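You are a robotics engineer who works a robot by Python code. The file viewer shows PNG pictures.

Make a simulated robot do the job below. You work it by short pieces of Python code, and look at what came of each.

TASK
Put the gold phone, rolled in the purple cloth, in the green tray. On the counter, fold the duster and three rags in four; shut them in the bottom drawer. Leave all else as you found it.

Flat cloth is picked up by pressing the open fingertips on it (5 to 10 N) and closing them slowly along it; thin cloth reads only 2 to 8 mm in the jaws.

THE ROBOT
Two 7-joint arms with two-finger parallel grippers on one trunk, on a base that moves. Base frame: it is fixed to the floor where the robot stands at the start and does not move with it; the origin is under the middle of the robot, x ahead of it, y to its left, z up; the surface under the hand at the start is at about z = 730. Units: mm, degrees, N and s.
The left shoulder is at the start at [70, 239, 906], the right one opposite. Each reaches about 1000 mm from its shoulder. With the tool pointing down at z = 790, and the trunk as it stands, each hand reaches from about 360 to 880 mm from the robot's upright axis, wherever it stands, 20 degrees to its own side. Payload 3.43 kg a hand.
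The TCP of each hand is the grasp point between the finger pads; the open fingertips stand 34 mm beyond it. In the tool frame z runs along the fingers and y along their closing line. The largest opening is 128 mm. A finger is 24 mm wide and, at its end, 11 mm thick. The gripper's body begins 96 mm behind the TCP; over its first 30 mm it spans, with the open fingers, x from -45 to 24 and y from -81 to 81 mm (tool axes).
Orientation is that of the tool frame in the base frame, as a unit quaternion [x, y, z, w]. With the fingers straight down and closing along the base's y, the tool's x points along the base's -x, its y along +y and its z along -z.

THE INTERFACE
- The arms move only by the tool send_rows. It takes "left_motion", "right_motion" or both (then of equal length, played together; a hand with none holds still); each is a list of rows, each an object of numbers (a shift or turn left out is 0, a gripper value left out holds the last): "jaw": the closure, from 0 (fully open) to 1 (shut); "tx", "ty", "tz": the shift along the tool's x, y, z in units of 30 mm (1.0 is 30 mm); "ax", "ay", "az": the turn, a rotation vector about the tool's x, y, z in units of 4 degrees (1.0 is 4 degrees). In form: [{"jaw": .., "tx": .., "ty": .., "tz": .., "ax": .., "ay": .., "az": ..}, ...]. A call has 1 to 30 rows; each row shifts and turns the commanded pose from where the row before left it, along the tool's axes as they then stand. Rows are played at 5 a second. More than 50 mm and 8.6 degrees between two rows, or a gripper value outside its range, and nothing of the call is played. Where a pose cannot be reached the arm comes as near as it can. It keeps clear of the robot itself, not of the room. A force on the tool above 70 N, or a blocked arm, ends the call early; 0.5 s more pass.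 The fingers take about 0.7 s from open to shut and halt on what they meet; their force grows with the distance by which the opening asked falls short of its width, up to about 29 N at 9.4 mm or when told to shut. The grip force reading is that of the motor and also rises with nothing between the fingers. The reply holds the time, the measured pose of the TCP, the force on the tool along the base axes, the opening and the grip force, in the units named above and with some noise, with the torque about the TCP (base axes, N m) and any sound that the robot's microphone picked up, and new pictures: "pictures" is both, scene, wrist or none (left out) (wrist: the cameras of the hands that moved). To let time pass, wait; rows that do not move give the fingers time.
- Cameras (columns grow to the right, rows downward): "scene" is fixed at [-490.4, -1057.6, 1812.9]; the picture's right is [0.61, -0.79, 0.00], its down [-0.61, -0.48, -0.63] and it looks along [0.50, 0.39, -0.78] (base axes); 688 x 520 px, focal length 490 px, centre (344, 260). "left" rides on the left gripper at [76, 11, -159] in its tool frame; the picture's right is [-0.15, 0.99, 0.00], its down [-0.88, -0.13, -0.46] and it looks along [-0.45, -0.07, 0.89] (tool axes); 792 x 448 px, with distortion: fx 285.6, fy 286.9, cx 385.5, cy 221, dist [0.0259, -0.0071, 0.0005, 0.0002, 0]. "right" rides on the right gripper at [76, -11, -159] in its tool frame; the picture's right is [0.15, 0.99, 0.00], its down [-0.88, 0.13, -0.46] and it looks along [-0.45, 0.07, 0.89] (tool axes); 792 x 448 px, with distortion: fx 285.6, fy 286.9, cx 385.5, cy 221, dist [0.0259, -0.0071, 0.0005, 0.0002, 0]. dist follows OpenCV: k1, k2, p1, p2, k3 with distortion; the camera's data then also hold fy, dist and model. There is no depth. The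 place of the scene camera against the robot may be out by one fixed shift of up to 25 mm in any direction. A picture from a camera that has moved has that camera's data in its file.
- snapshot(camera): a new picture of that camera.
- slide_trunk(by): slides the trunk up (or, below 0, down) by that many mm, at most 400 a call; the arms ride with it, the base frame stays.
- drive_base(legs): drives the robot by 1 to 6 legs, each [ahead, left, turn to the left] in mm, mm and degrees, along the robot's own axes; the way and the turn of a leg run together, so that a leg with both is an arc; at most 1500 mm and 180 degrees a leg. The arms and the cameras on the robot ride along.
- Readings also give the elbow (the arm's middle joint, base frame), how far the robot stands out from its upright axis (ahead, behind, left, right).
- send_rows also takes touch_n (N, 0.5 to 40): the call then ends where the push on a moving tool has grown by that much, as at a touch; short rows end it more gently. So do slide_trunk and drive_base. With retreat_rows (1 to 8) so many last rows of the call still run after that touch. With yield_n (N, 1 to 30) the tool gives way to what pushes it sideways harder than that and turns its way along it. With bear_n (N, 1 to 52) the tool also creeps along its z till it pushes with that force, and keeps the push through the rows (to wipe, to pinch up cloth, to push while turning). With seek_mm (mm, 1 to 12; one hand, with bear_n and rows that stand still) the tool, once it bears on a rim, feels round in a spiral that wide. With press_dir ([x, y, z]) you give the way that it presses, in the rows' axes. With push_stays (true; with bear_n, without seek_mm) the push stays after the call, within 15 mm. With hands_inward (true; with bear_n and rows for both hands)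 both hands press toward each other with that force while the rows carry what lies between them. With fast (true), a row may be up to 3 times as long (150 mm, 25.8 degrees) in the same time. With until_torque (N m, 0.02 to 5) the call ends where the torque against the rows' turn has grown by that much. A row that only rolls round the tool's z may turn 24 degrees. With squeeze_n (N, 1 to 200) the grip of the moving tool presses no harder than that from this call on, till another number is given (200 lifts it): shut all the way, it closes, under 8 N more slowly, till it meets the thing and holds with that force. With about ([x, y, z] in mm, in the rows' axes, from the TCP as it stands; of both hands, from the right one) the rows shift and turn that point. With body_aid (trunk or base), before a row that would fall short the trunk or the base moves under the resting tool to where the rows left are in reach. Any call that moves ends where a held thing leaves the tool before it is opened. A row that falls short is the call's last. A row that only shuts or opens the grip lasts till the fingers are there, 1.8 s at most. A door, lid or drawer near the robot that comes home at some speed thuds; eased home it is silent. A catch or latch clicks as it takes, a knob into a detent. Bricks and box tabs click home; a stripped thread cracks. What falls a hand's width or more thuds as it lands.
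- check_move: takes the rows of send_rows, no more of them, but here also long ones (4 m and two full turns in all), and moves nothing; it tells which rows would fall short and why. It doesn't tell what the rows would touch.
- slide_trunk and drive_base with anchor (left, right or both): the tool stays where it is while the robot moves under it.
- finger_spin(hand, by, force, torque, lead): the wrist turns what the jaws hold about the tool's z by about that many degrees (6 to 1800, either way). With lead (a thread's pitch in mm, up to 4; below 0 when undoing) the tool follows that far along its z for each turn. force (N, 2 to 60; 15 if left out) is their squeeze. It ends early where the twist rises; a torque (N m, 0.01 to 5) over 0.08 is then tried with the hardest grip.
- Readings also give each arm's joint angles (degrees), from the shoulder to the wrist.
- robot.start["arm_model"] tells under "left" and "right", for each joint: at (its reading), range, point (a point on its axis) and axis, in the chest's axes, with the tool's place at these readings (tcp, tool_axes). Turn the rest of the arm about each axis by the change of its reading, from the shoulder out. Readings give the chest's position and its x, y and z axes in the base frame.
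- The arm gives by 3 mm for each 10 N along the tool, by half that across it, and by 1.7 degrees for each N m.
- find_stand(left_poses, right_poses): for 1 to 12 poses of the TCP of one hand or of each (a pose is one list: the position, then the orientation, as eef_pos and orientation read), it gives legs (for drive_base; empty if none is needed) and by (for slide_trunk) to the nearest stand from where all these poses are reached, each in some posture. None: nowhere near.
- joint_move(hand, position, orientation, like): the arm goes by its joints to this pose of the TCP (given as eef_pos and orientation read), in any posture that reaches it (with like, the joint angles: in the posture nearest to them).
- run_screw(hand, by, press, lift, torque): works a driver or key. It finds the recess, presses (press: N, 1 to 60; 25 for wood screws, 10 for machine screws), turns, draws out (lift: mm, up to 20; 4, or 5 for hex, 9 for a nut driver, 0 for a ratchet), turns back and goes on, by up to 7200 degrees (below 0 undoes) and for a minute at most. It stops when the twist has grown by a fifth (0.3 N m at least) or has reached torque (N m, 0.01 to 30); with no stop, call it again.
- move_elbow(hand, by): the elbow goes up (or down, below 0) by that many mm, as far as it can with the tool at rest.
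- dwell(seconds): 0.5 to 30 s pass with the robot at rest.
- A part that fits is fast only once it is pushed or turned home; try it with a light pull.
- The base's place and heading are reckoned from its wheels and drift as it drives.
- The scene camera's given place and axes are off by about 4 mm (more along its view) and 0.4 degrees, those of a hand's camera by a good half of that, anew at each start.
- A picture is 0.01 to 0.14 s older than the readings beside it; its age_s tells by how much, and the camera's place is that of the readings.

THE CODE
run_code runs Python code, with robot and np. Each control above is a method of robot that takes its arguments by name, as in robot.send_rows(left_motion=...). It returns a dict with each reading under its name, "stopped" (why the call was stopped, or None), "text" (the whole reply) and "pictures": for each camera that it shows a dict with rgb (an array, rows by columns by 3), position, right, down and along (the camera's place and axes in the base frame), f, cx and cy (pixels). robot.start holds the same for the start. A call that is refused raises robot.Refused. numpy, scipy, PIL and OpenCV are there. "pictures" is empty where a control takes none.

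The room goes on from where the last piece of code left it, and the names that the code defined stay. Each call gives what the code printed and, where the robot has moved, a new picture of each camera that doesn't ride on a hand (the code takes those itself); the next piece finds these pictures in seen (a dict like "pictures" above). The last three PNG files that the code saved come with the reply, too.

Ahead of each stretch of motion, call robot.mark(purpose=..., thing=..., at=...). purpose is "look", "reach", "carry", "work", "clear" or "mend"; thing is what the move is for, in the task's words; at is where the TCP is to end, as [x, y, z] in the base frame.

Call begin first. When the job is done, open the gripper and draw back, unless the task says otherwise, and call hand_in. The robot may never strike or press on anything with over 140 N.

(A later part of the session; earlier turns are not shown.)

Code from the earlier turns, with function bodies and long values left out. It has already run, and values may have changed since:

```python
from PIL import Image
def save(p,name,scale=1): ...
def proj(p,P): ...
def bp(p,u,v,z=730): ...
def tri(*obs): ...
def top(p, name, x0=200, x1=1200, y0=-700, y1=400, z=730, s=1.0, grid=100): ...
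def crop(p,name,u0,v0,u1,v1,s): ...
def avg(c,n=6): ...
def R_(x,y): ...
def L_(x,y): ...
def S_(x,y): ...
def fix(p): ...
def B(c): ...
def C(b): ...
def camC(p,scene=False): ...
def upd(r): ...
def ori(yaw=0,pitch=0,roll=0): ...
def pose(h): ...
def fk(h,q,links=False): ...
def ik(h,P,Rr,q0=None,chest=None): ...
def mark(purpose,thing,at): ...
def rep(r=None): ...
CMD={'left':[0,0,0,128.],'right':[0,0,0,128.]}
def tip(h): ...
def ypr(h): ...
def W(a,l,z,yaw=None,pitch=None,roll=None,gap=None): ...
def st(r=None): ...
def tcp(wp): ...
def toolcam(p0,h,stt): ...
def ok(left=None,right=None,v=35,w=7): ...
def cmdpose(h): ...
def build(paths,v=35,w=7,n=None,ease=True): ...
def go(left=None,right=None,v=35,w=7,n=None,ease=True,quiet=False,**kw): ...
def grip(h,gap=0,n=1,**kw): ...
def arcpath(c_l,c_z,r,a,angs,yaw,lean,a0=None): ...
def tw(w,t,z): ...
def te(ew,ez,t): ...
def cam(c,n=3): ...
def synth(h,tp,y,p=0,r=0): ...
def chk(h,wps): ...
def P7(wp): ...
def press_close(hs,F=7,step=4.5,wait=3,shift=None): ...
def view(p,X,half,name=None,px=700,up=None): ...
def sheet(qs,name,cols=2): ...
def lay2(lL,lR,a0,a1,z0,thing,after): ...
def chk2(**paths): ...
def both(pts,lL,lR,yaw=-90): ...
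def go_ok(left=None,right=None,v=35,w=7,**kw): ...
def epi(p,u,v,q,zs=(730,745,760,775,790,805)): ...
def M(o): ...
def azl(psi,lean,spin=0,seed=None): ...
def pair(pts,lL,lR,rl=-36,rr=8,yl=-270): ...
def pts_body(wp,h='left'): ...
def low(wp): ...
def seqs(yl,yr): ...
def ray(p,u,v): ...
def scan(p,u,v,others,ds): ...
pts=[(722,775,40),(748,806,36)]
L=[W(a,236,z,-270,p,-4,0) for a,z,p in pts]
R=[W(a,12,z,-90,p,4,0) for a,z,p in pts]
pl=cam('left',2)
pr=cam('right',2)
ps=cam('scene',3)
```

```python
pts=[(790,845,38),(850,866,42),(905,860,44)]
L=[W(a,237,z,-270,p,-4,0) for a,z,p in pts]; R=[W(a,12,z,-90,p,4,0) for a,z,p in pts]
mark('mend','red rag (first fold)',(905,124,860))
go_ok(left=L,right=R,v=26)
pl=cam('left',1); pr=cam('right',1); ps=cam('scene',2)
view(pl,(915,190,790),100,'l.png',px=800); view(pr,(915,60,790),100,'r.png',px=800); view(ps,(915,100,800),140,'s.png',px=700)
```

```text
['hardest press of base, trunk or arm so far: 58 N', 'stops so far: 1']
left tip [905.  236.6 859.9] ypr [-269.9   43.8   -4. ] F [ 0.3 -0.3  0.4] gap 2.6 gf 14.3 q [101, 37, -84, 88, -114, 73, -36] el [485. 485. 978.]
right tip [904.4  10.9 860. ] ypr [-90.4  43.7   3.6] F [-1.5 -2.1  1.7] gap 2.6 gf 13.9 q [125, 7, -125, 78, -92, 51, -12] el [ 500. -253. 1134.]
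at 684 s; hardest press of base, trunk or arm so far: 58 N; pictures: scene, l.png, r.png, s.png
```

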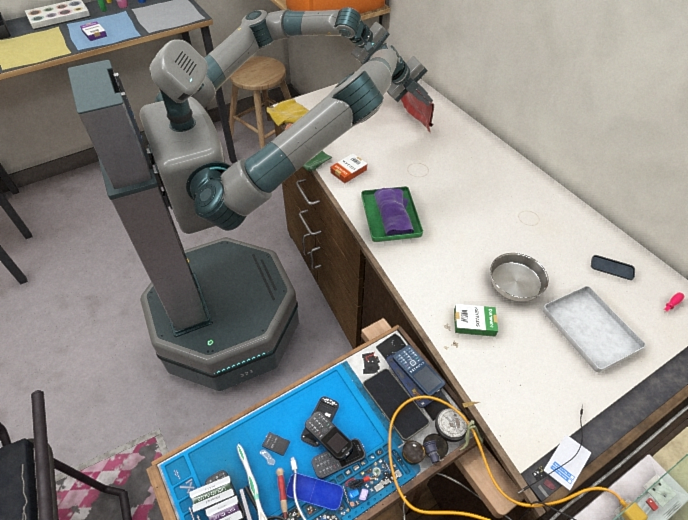

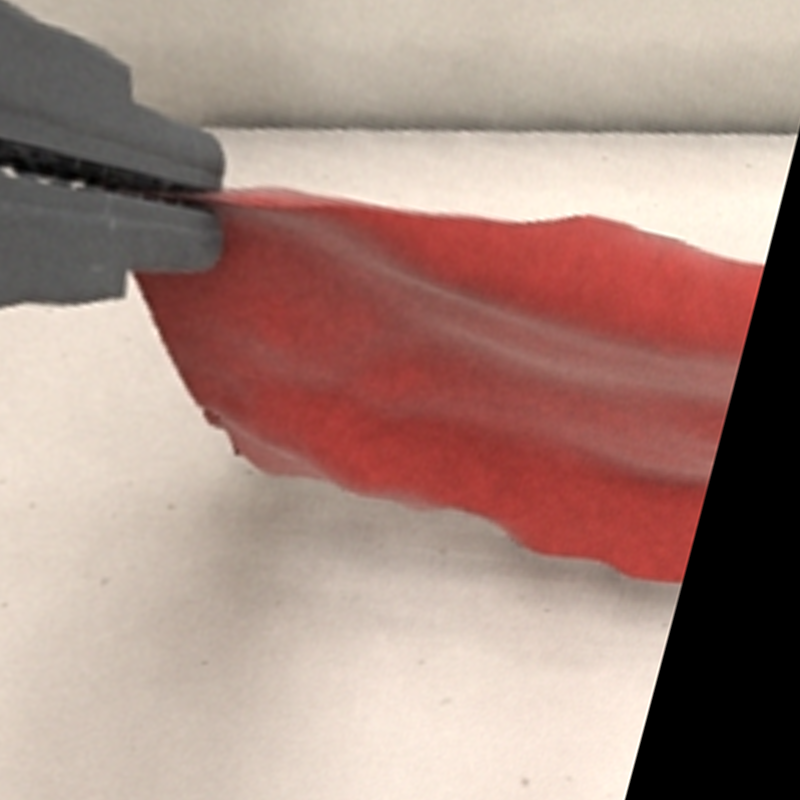

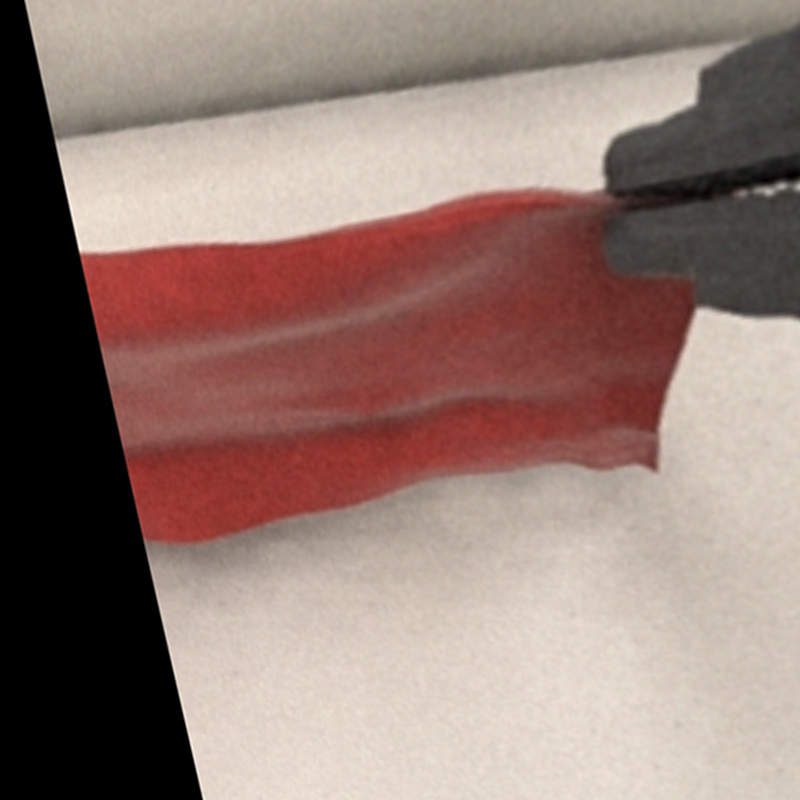

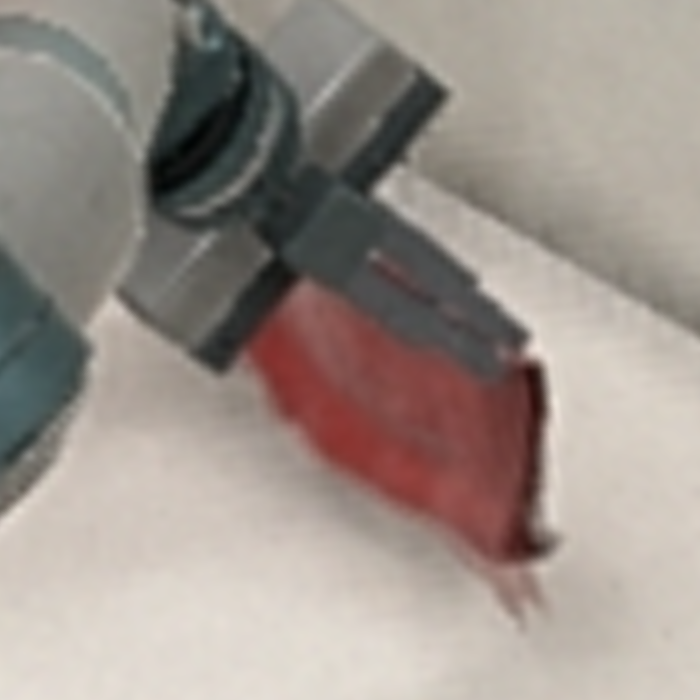

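```python
pts=[(780,872,18),(665,864,0),(690,842,-5),(728,822,-9),(762,780,-10),(783,741,-10)]
L=[W(a,237,z,-270,p,-4,0) for a,z,p in pts]; R=[W(a,13,z,-90,p,6,0) for a,z,p in pts]
mark('mend','red rag (first fold)',(783,125,741))
go_ok(left=L,right=R,v=26)
pl=cam('left',2); pr=cam('right',2); ps=cam('scene',3)
top(pr,'t.png',620,840,-40,300,735,2.5,20); top(pl,'t2.png',620,840,-40,300,735,2.5,20); view(ps,(730,100,750),150,'s.png',px=700)
```

```text
['hardest press of base, trunk or arm so far: 58 N', 'stops so far: 1']
left tip [783.8 237.6 740.9] ypr [-270.2  -10.    -3.8] F [-0.1 -1.2 -0.1] gap 2.5 gf 13.2 q [100, 25, -94, 58, -74, 102, -57] el [526. 406. 976.]
right tip [783.1  12.1 741.5] ypr [-90.1  -9.9   5.9] F [1.1 0.4 0.3] gap 2.6 gf 13.4 q [107, 3, -113, 47, -52, 90, -50] el [ 551. -214. 1018.]
at 688 s; hardest press of base, trunk or arm so far: 58 N; pictures: scene, t.png, t2.png, s.png
```

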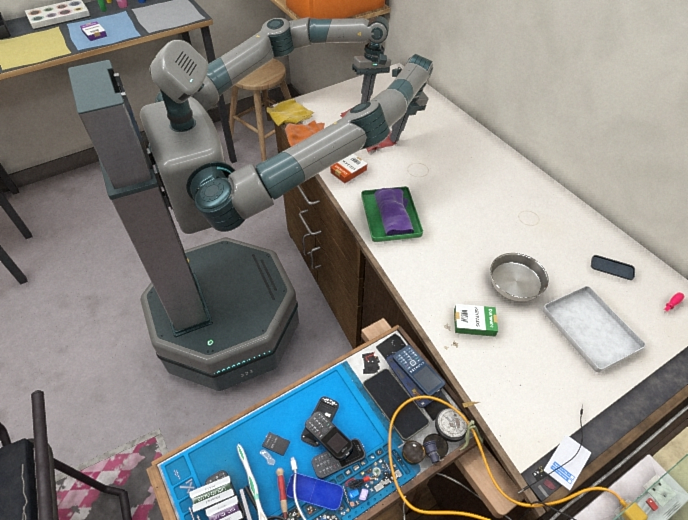

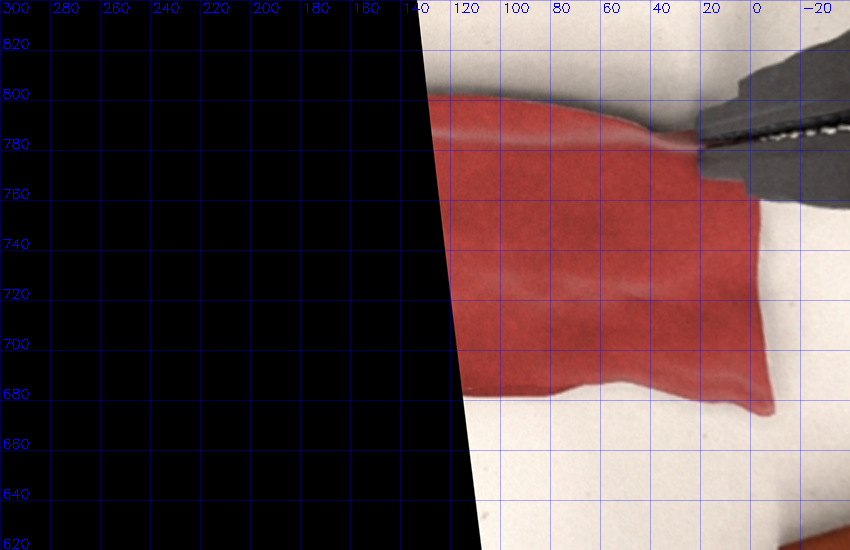

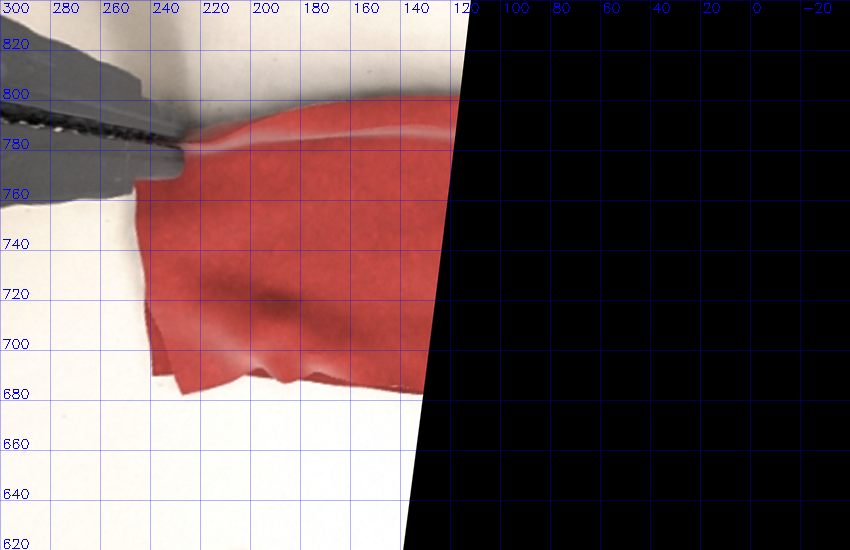

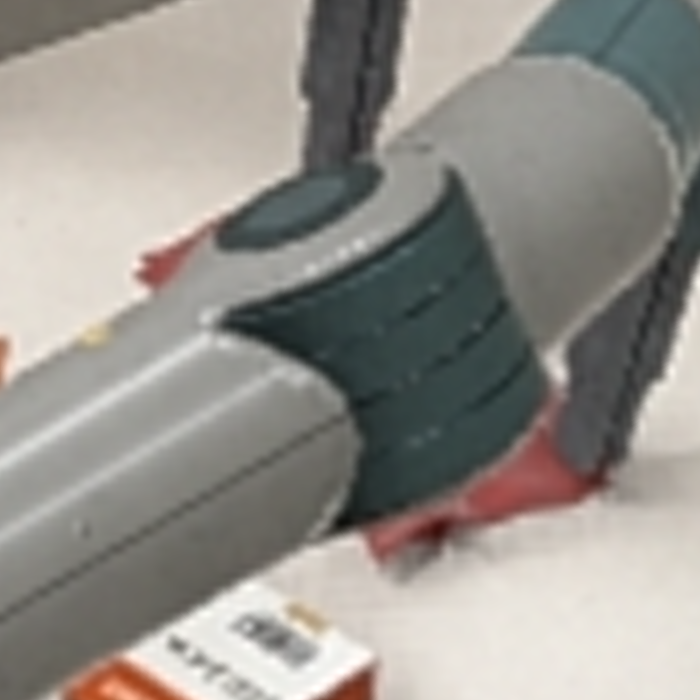

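```python
CMD['left'][3]=2.5;CMD['right'][3]=2.6
L=[W(789,237,742,-270,-9,-4,22),W(795,238,768,-270,-5,-4,24),W(780,250,800,-265,2,-3,24),W(660,320,850,-255,10,0,30),W(560,360,880,-250,12,0,30)]
R=[W(788,13,742,-90,-9,6,22),W(794,13,768,-90,-4,6,24),W(793,35,795,-110,3,4,35),W(788,90,800,-150,8,2,65),W(784,120,785,-180,8,0,88)]
mark('clear','red rag (first fold)',(784,120,785))
go_ok(left=L,right=R,v=28,w=8)
pr=cam('right',2); ps=cam('scene',3)
top(pr,'t.png',620,860,-40,300,735,2.5,20); view(ps,(740,120,740),190,'s.png')
for px in [(20,280),(12,205),(232,163),(270,165),(40,395),(105,480),(157,470),(400,330)]: print(px,np.round(bp(ps,*px,0)),np.round(bp(ps,*px,850)))
```

```text
['hardest press of base, trunk or arm so far: 58 N', 'stops so far: 1']
left tip [559.  359.5 878.9] ypr [-249.9   12.    -0.2] F [ 0.4 -0.7 -0.3] gap 29.5 gf 0.1 q [122, 63, -88, 119, -73, 102, -12] el [ 319.  618. 1026.]
right tip [783.4 120.  784.5] ypr [-180.     8.1    0.1] F [ 0.3 -0.2  1.1] gap 87.6 gf 0.1 q [118, -10, -124, 54, -51, 75, 52] el [ 512. -129. 1090.]
(20, 280) [-728.  663.    0.] [-372. -211.  850.]
(12, 205) [-737. 1206.   -0.] [-377.   76.  850.]
(232, 163) [ 395. 1033.    0.] [221. -16. 850.]
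(270, 165) [582. 924.   0.] [320. -73. 850.]
(40, 395) [-691.   31.    0.] [-352. -545.  850.]
(105, 480) [-513. -399.    0.] [-258. -771.  850.]
(157, 470) [-344. -444.    0.] [-169. -795.  850.]
(400, 330) [ 707. -320.    0.] [ 386. -730.  850.]
at 692 s; hardest press of base, trunk or arm so far: 58 N; pictures: scene, t.png, s.png
```

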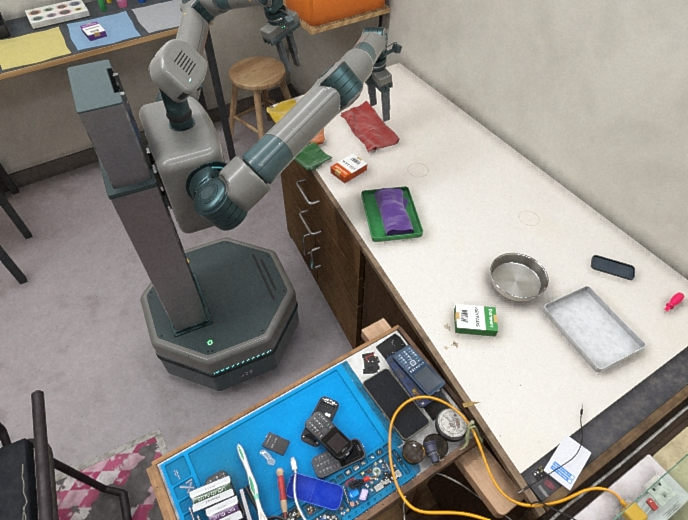

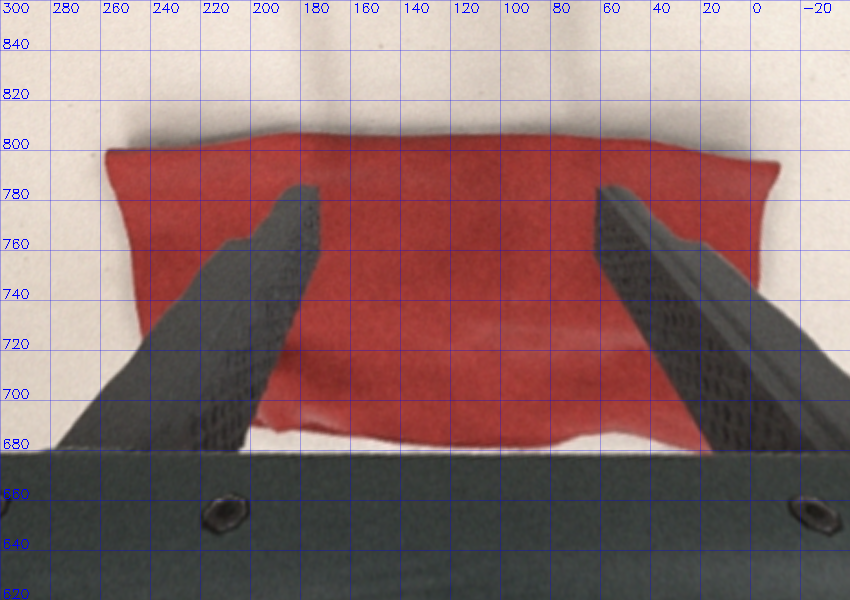

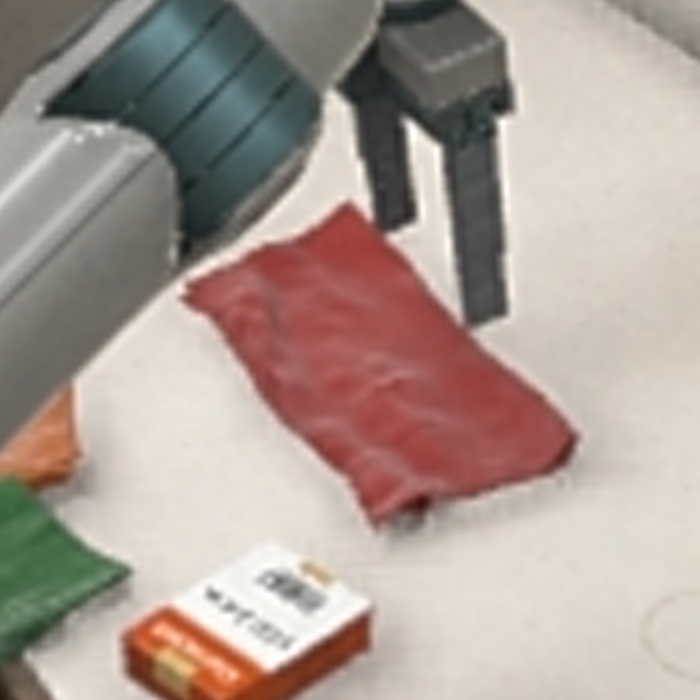

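```python
mark('reach','red rag (second fold)',(786,121,734))
go_ok(right=[W(785,121,737,-180,5,0,88)],v=16)
r=press_close(['right'],F=7,step=5.5,wait=2,shift={'right':(-1,0)})
pr=cam('right',2); ps=cam('scene',3); save(pr,'r.png',1.5); view(ps,(740,120,740),160,'s.png')
```

```text
['hardest press of base, trunk or arm so far: 58 N', 'stops so far: 1']
left tip [558.7 359.6 879.1] ypr [-249.9   12.1   -0.1] F [ 0.7 -0.5 -0.2] gap 29.5 gf 0.1 q [122, 63, -88, 119, -73, 102, -12] el [ 319.  618. 1026.]
right tip [785.2 120.8 738. ] ypr [-180.     4.9    0.1] F [ 0.2 -0.1  0.9] gap 87.6 gf 0.1 q [112, -10, -122, 51, -54, 76, 52] el [ 528. -126. 1051.]
took 14.7
left tip [558.8 359.5 879.1] ypr [-249.9   12.1   -0.1] F [ 0.5 -1.  -0.1] gap 29.5 gf 0.0 q [122, 63, -88, 119, -73, 102, -12] el [ 319.  618. 1026.]
right tip [784.6 121.3 732.3] ypr [-179.8    4.9   -0. ] F [ 0.9 -1.2  6.7] gap 3.5 gf 29.0 q [112, -10, -122, 51, -54, 76, 52] el [ 529. -126. 1048.]
at 709 s; hardest press of base, trunk or arm so far: 58 N; pictures: scene, r.png, s.png
```

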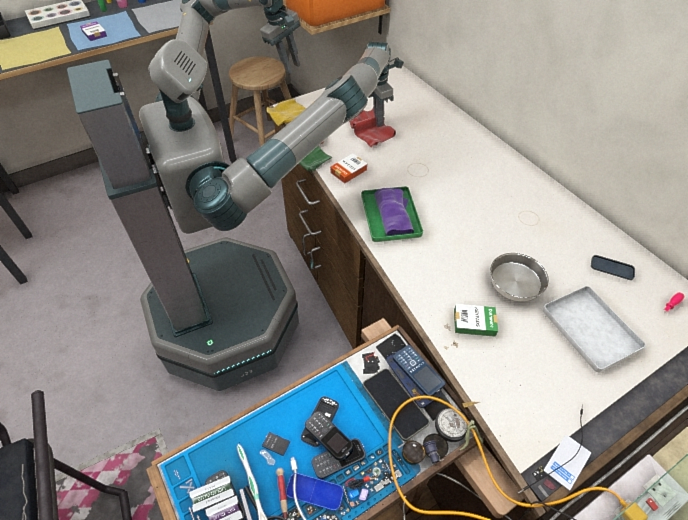

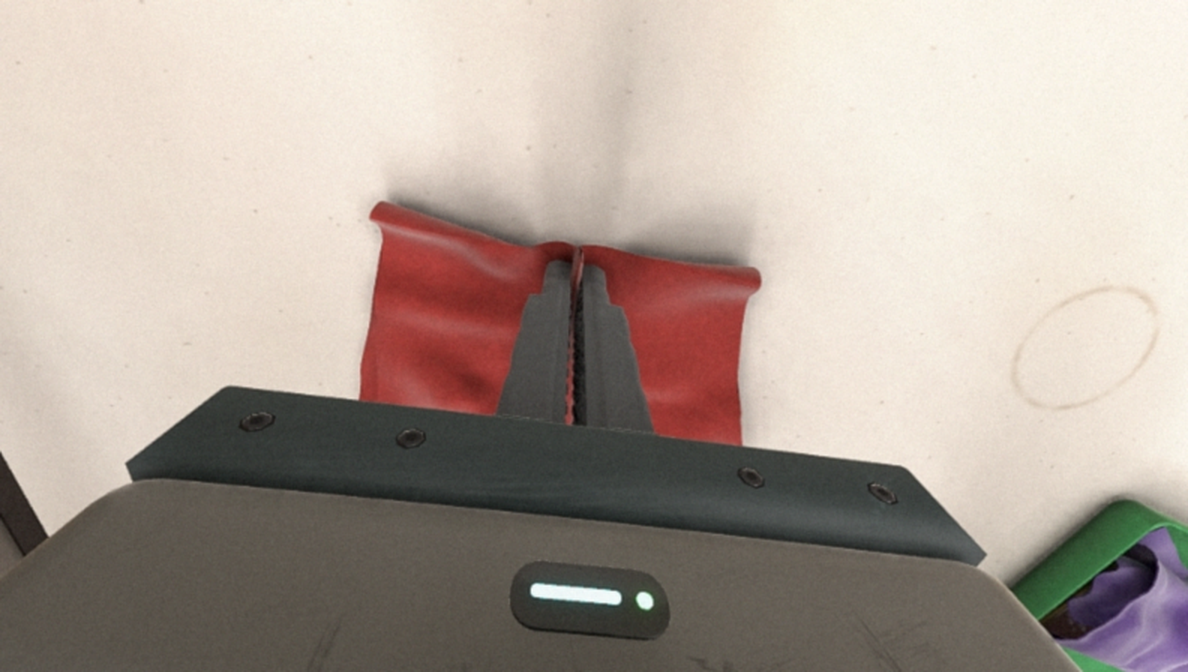

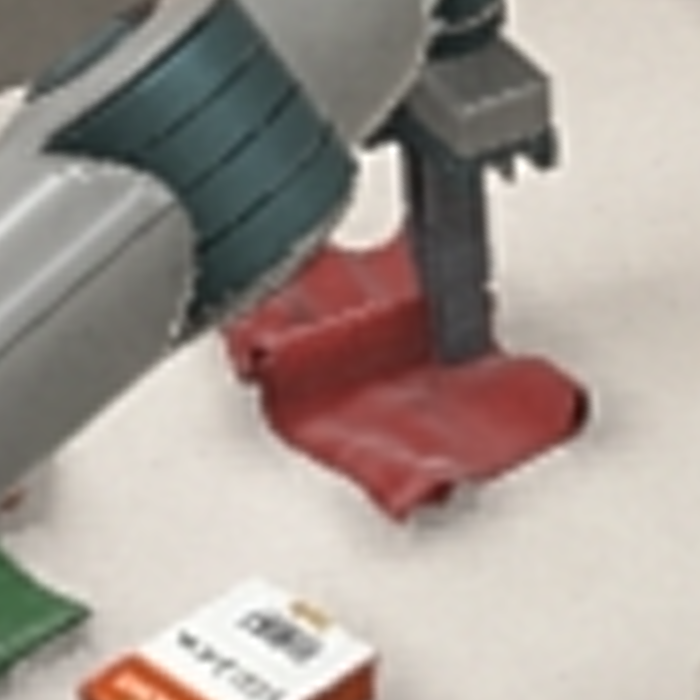

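```python
mark('work','red rag (second fold)',(790,-120,885))
R=[W(784,121,770,-180,3,0,0),W(784,112,825,-174,3,0,0),W(790,20,875,-135,10,-3,0),W(810,-200,890,-95,18,-3,0)]
go_ok(right=R,v=26)
ps=cam('scene',2); view(ps,(810,-250,830),150,'s.png')
mark('carry','red rag (folded in four)',(515,-200,890))
r=robot.drive_base(legs=[[-290,-5,-0.5]]); upd(r); print(r['stopped'],r['robot x, y, heading'],C(np.array([*r['robot x, y, heading'][:2],0]))); st()
ps=cam('scene',4); pl=cam('left',2); pr=cam('right',2)
top(ps,'t.png',400,760,-820,-300,731,2,20); save(pr,'r.png',1.5)
```

```text
['hardest press of base, trunk or arm so far: 58 N', 'stops so far: 1']
left tip [559.  359.4 878.9] ypr [-249.9   12.1   -0.1] F [ 0.3 -0.6  0. ] gap 29.5 gf 0.1 q [122, 63, -88, 119, -73, 102, -12] el [ 318.  619. 1025.]
right tip [ 809.5 -201.2  888.7] ypr [-95.4  17.7  -3.3] F [-0.4 -0.6  1. ] gap 3.4 gf 28.5 q [126, 28, -114, 79, -74, 80, -40] el [ 463. -403. 1124.]
None [-205.8, 104.2, -26.3] [-230.7    1.8    0. ]
left tip [268.7 350.  879.3] ypr [-250.3   12.1   -0.2] F [ 0.4 -0.7 -0.2] gap 29.5 gf 0.0 q [122, 63, -88, 119, -73, 102, -12] el [  30.  611. 1025.]
right tip [ 514.5 -212.7  889.6] ypr [-95.3  18.1  -3. ] F [-0.7 -0.9  0.7] gap 3.4 gf 28.9 q [126, 29, -114, 79, -74, 80, -40] el [ 167. -414. 1124.]
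at 719 s; hardest press of base, trunk or arm so far: 58 N; pictures: scene, s.png, t.png, r.png
```

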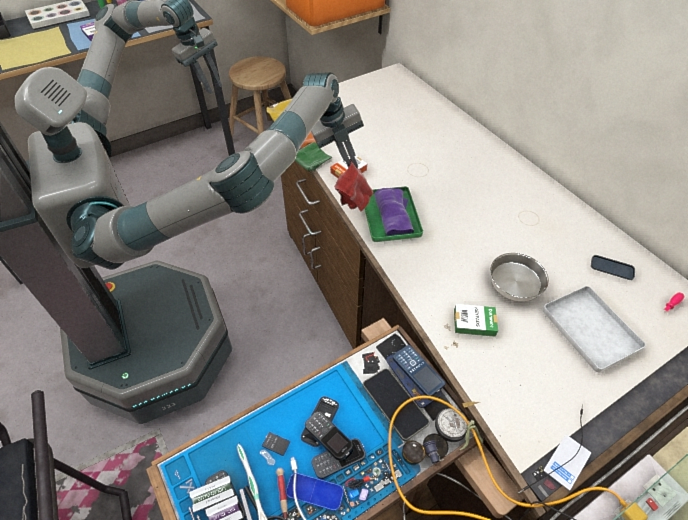

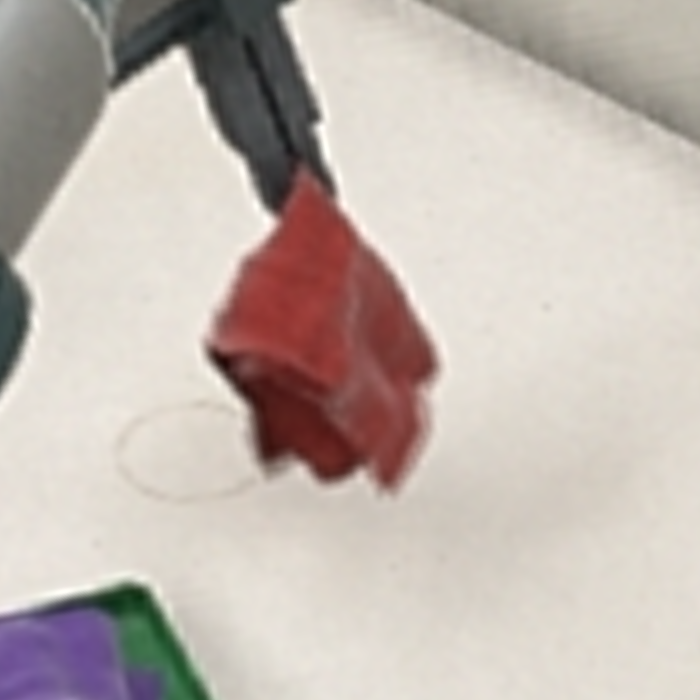

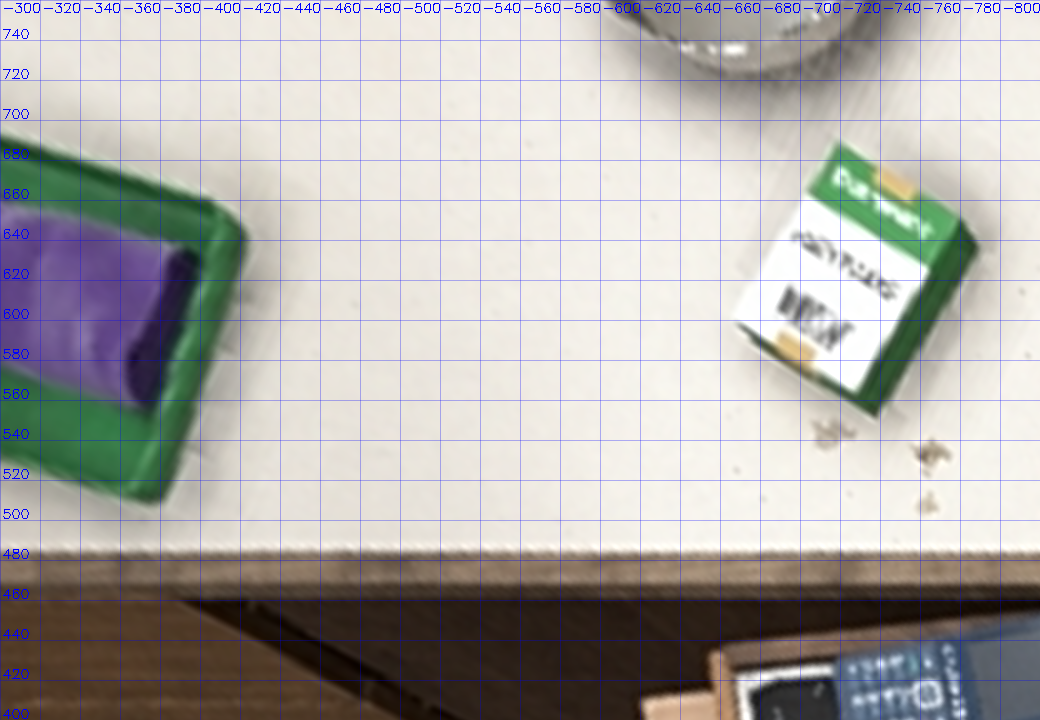

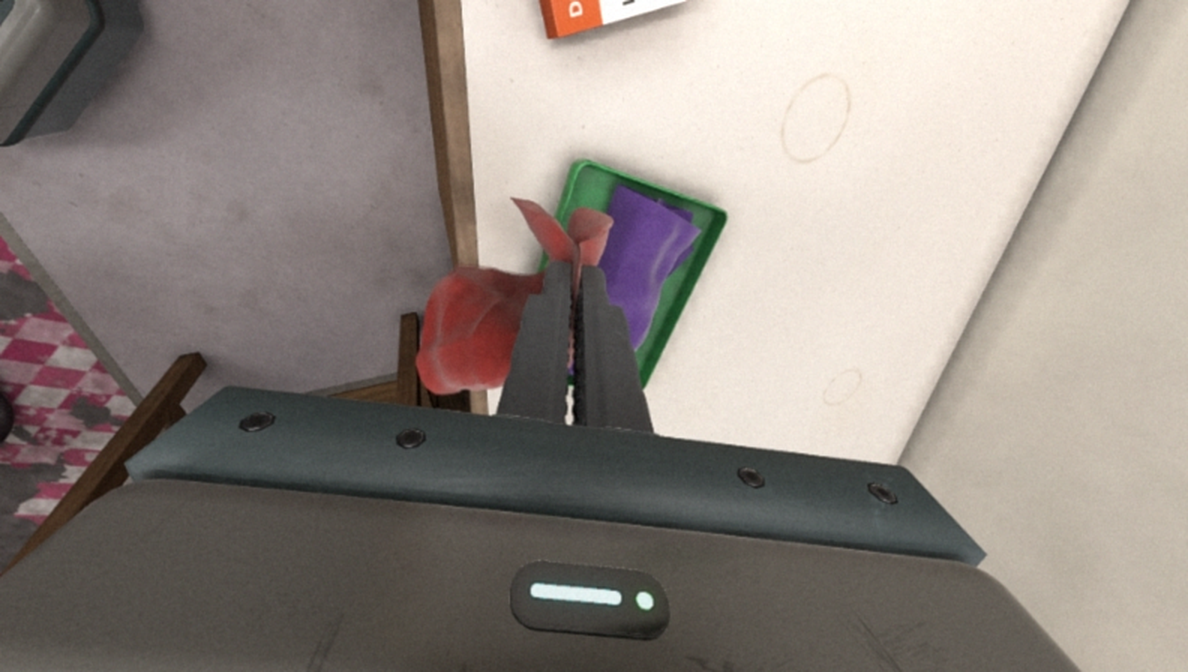

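```python
ps=cam('scene',6); pr=cam('right',2)
view(ps,(505,-255,850),120,'s.png',px=900); crop(pr,'r.png',260,110,460,290,5)
```

```text
at 719 s; hardest press of base, trunk or arm so far: 58 N; pictures: s.png, r.png
```

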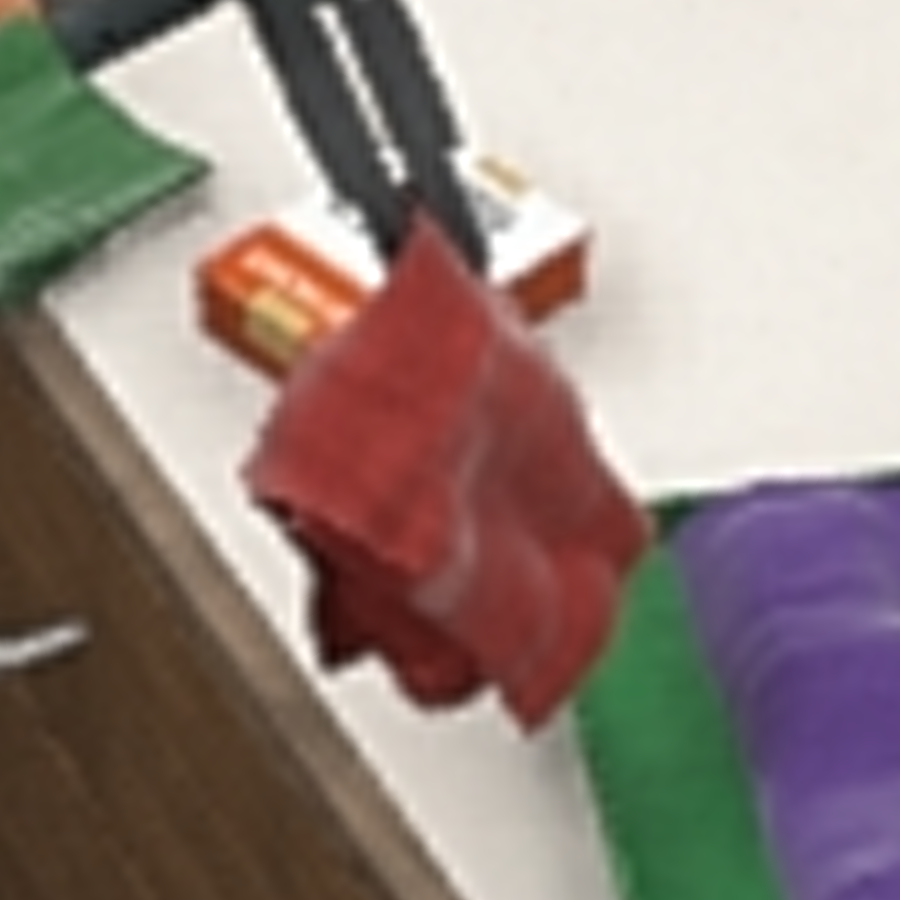

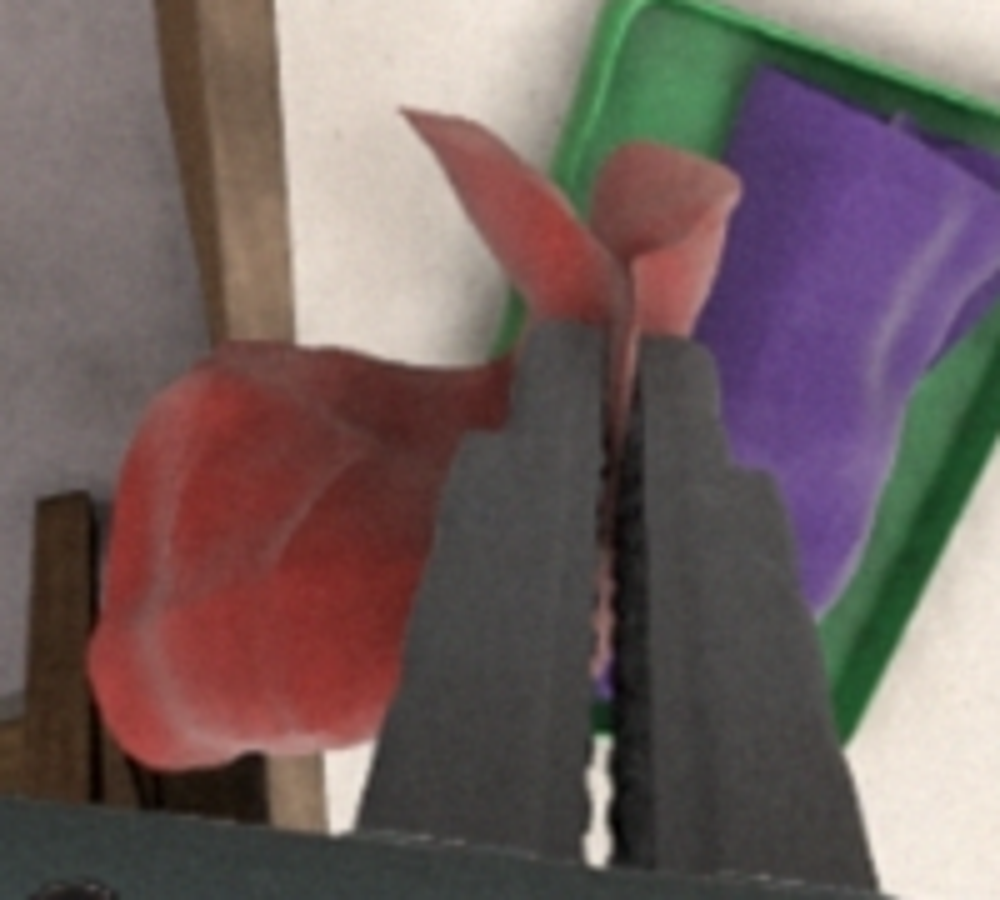

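```python
st()
```

```text
left tip [268.7 350.  879.3] ypr [-250.3   12.1   -0.2] F [ 0.4 -0.7 -0.2] gap 29.5 gf 0.0 q [122, 63, -88, 119, -73, 102, -12] el [  30.  611. 1025.]
right tip [ 514.5 -212.7  889.6] ypr [-95.3  18.1  -3. ] F [-0.7 -0.9  0.7] gap 3.4 gf 28.9 q [126, 29, -114, 79, -74, 80, -40] el [ 167. -414. 1124.]
at 719 s; hardest press of base, trunk or arm so far: 58 N; pictures: none, as the robot has not moved
```

```python
ps=cam('scene');pr=cam('right');pl=cam('left')
save(ps,'s.png',1.6)
q=view(ps,[500,-250,800],260,None,800)
q2=view(pl,[500,-230,820],220,None,800)
Image.fromarray(np.hstack([q['rgb'],q2['rgb']])).save('v.png')
save(pr,'r.png',1.6)
print(ps['position'],pl['position'],pr['position'])
```

```text
[   26.5 -1187.9  1800.1] [ 244.2  272.4 1071.6] [ 454.8 -129.2 1068.1]
at 719 s; hardest press of base, trunk or arm so far: 58 N; pictures: s.png, v.png, r.png
```

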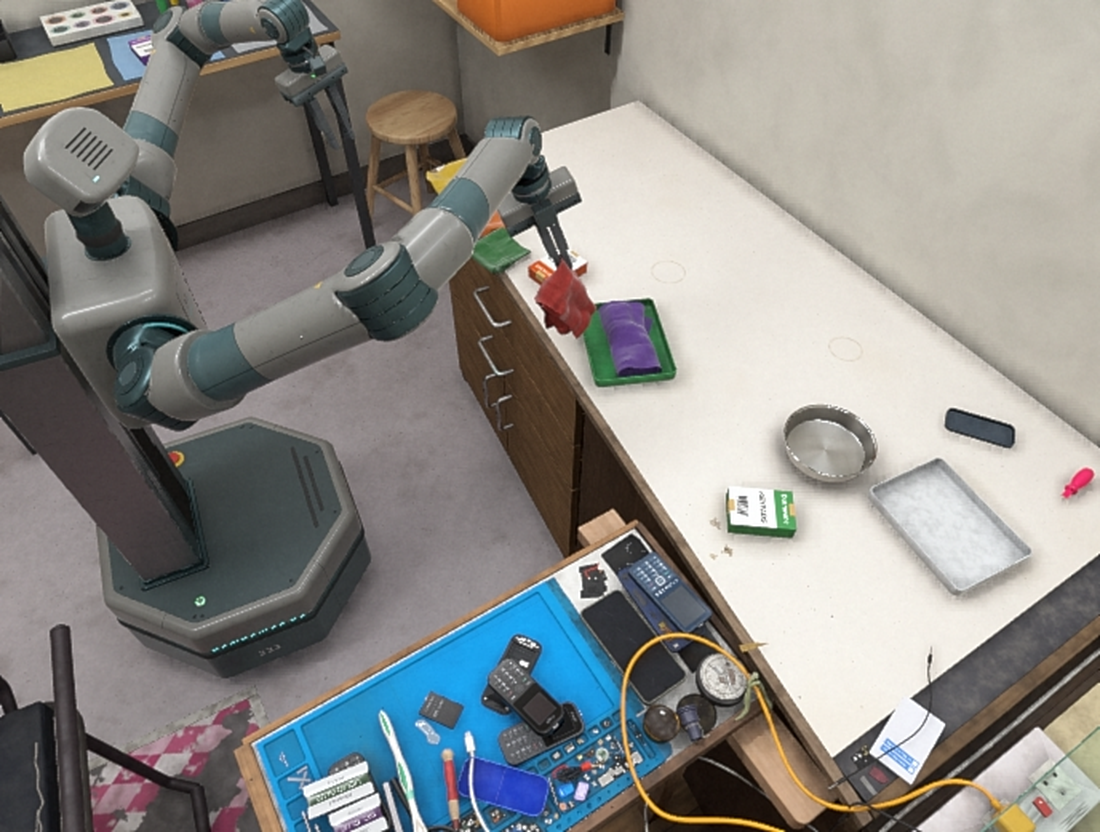

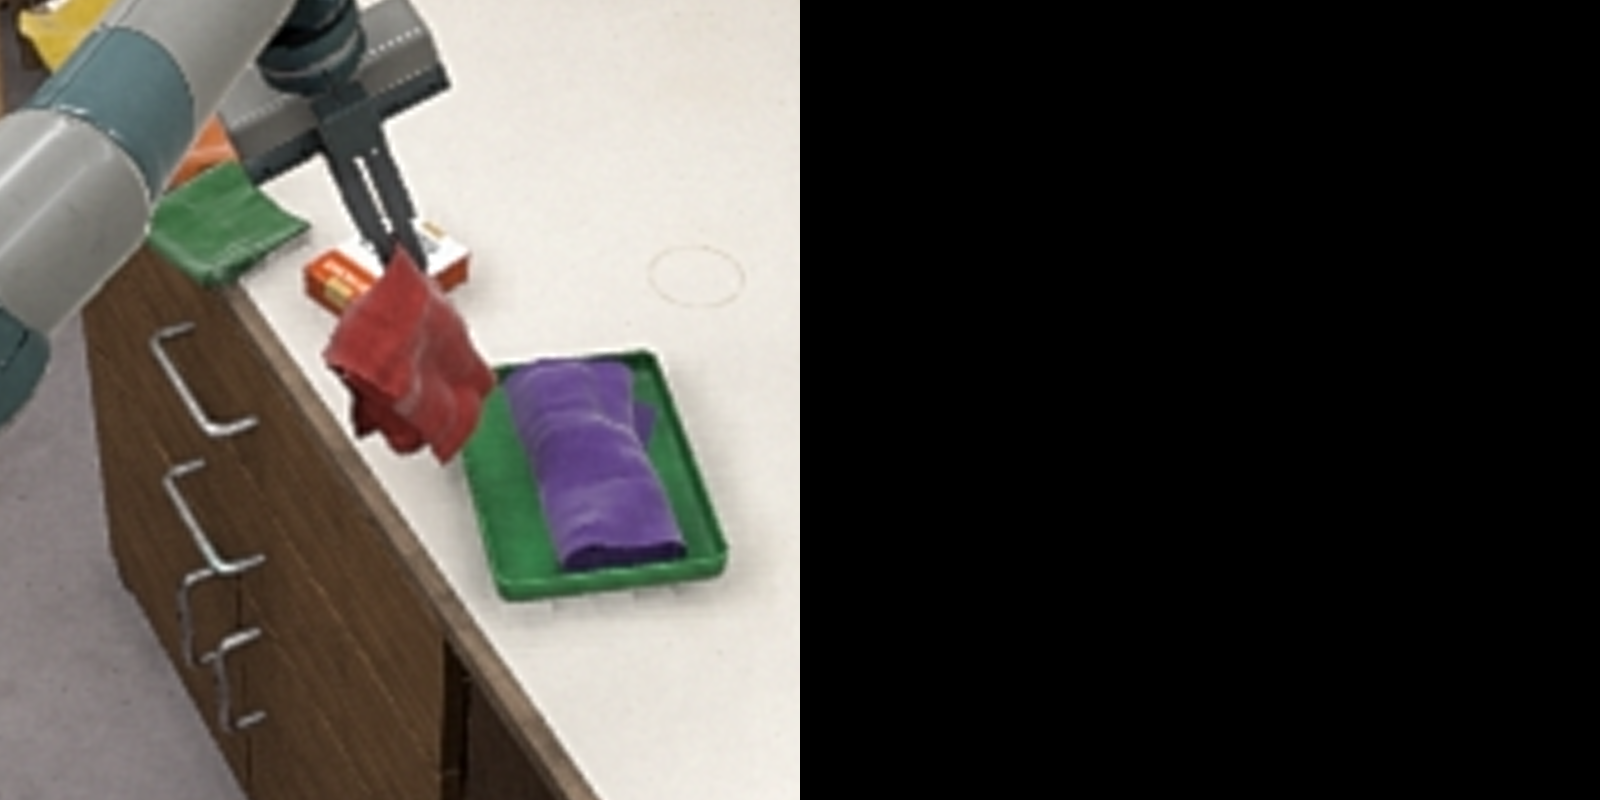

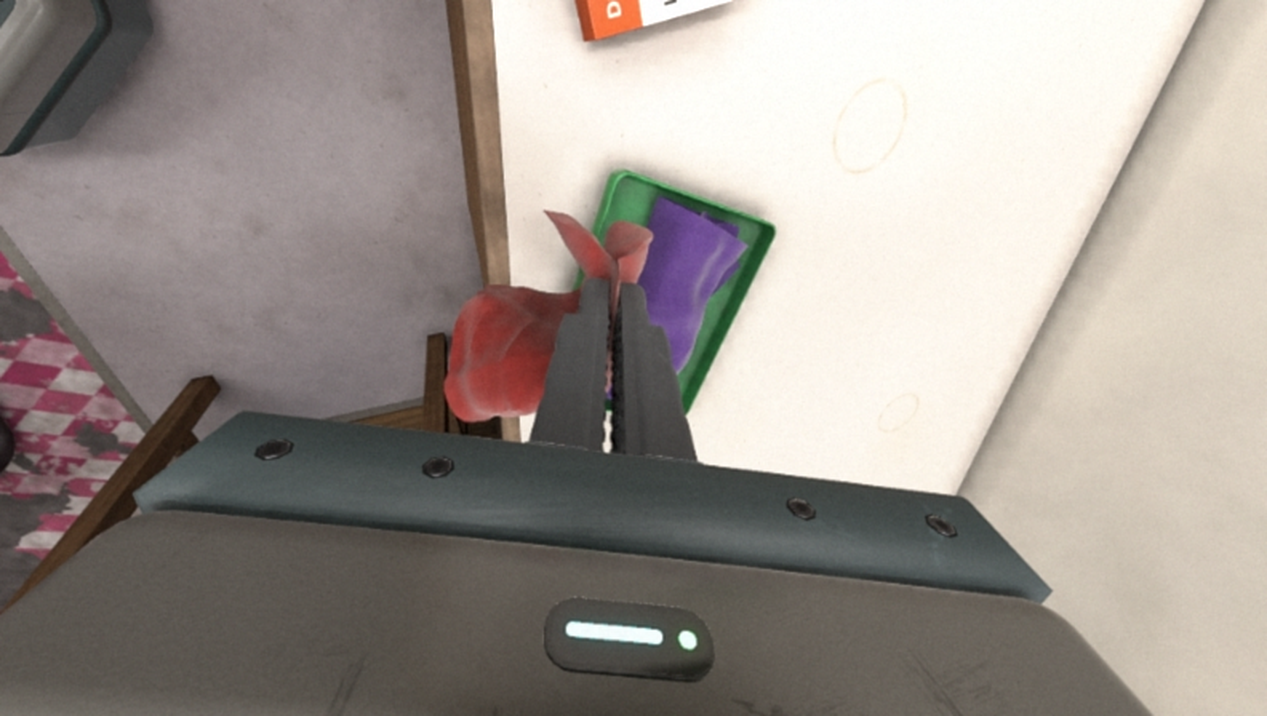

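```python
wps=[W(480,-250,915,-93,8,8),W(435,-350,920,-90,-5,20),W(415,-440,915,-90,-8,24)]
print(chk2(right=wps))
mark('carry','red rag',(415,-455,945))
r=go_ok(right=wps,v=28,w=5)
ps=cam('scene');pr=cam('right')
q=view(ps,[415,-480,840],200,'v.png',800)
save(pr,'r.png',1.6)
```

```text
every row is in reach
['hardest press of base, trunk or arm so far: 58 N', 'stops so far: 1']
left tip [269.2 349.2 879.2] ypr [-250.3   12.1   -0.2] F [ 0.2 -0.4 -0.8] gap 29.5 gf 0.0 q [122, 63, -88, 119, -73, 102, -12] el [  30.  611. 1025.]
right tip [ 415.7 -439.2  915.1] ypr [-90.   -8.1  23.9] F [ 0.5  0.3 -0.5] gap 3.4 gf 29.5 q [119, 45, -106, 46, -52, 114, -82] el [ 130. -516. 1056.]
at 723 s; hardest press of base, trunk or arm so far: 58 N; pictures: scene, v.png, r.png
```

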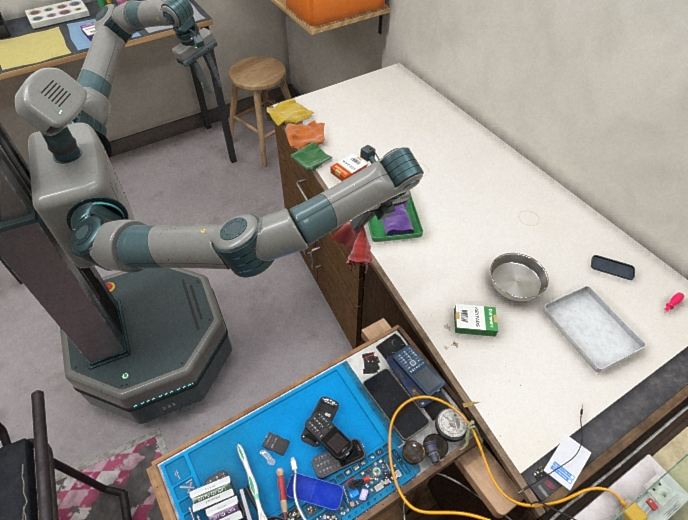

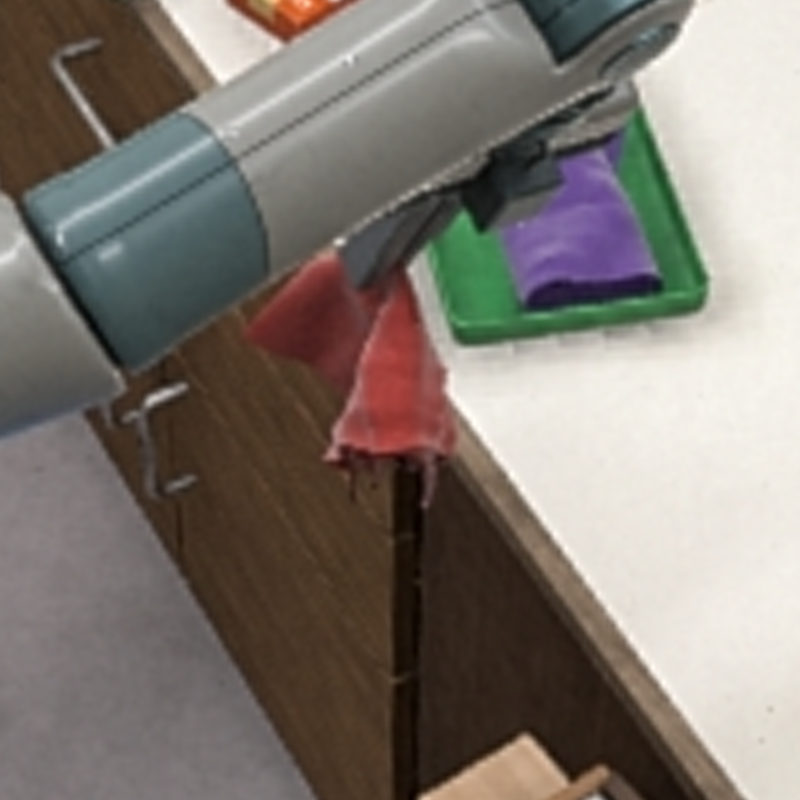

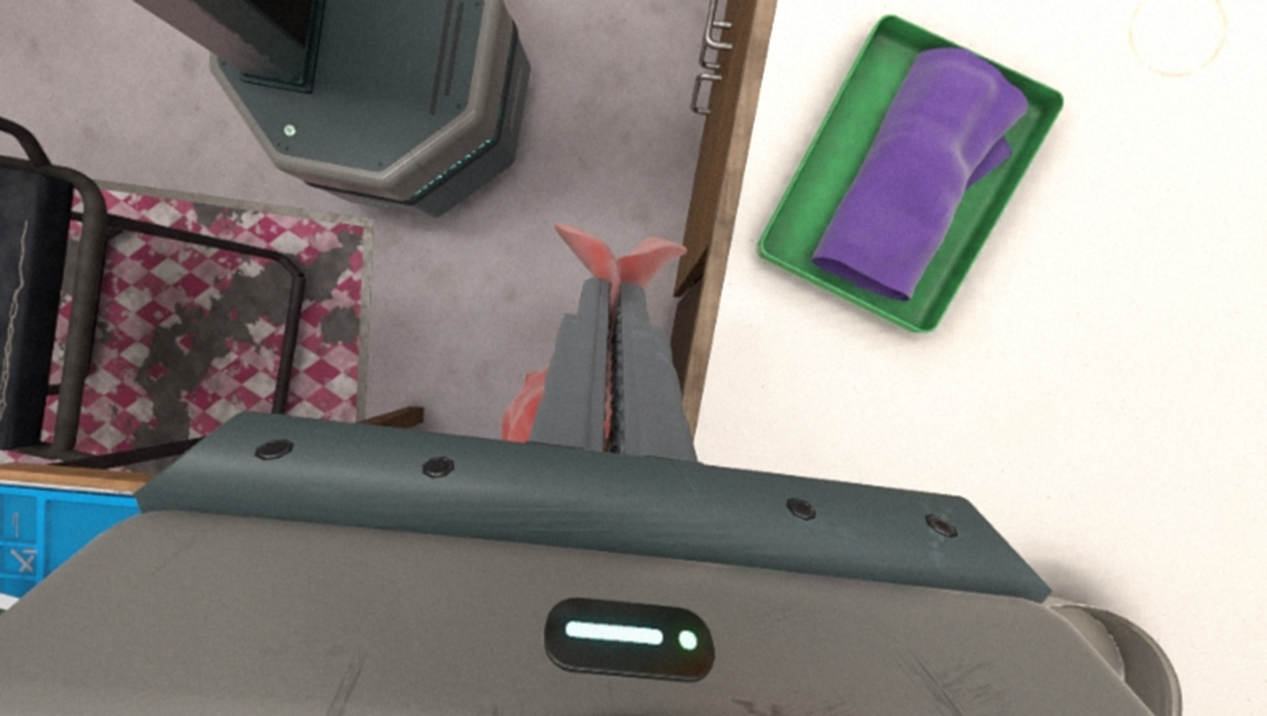

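```python
print(tri((pr,556/1.6,226/1.6),(q,247,335)))
print(tri((pr,503/1.6,425/1.6),(q,328,458)))
for uv in [(760,252),(922,333),(1063,98),(888,15)]:
    print(uv,bp(pr,uv[0]/1.6,uv[1]/1.6,757))
print(bp(pr,735/1.6,220/1.6,730),bp(pr,697/1.6,430/1.6,730))
top(ps,'t.png',300,950,-950,-150,730,1.2,100)
print(robot.start['arm_model']['right'].keys() if isinstance(robot.start['arm_model']['right'],dict) else type(robot.start['arm_model']['right']))
print(robot.start['arm_model']['right'])
```

```text
(array([ 367.8, -395.7,  833. ]), [3.8189950366374523, 7.105180359281109])
(array([ 360.3, -514.4,  863.1]), [3.0777853144190113, 5.909305657567425])
(760, 252) [ 507.3 -370.   757. ]
(922, 333) [ 637.  -408.4  757. ]
(1063, 98) [ 694.3 -226.   757. ]
(888, 15) [ 562.2 -186.   757. ]
[ 487.2 -342.1  730. ] [ 491.2 -520.1  730. ]
dict_keys(['at', 'range', 'point', 'axis', 'slides', 'tcp', 'tool_axes'])
{'at': [128.93, 61.77, -101.28, 127.67, -61.6, 97.36, -114.14], 'range': [[-66.0, 170.0], [-23.0, 147.0], [-147.0, 147.0], [2.0, 144.0], [-164.0, 164.0], [-115.0, 115.0], [-172.0, 172.0]], 'point': [[66.6, -162.0, 0.8], [66.6, -238.1, 1.0], [113.7, -351.3, 39.5], [249.6, -600.2, 142.3], [318.5, -516.2, 171.6], [410.9, -308.8, 200.9], [411.3, -309.0, 145.9]], 'axis': [[0.0, -1.0, 0.0015], [0.6313, -0.0011, -0.7755], [0.3668, -0.8807, 0.2999], [-0.4854, 0.0938, 0.8692], [0.4041, 0.9057, 0.1279], [-0.9129, 0.4082, -0.0066], [0.0059, -0.003, -1.0]], 'slides': [False, False, False, False, False, False, False], 'tcp': [412.3, -309.5, -35.1], 'tool_axes': [[-1.0, -0.0009, -0.0059], [-0.0009, 1.0, -0.003], [0.0059, -0.003, -1.0]]}
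at 723 s; hardest press of base, trunk or arm so far: 58 N; pictures: t.png
```

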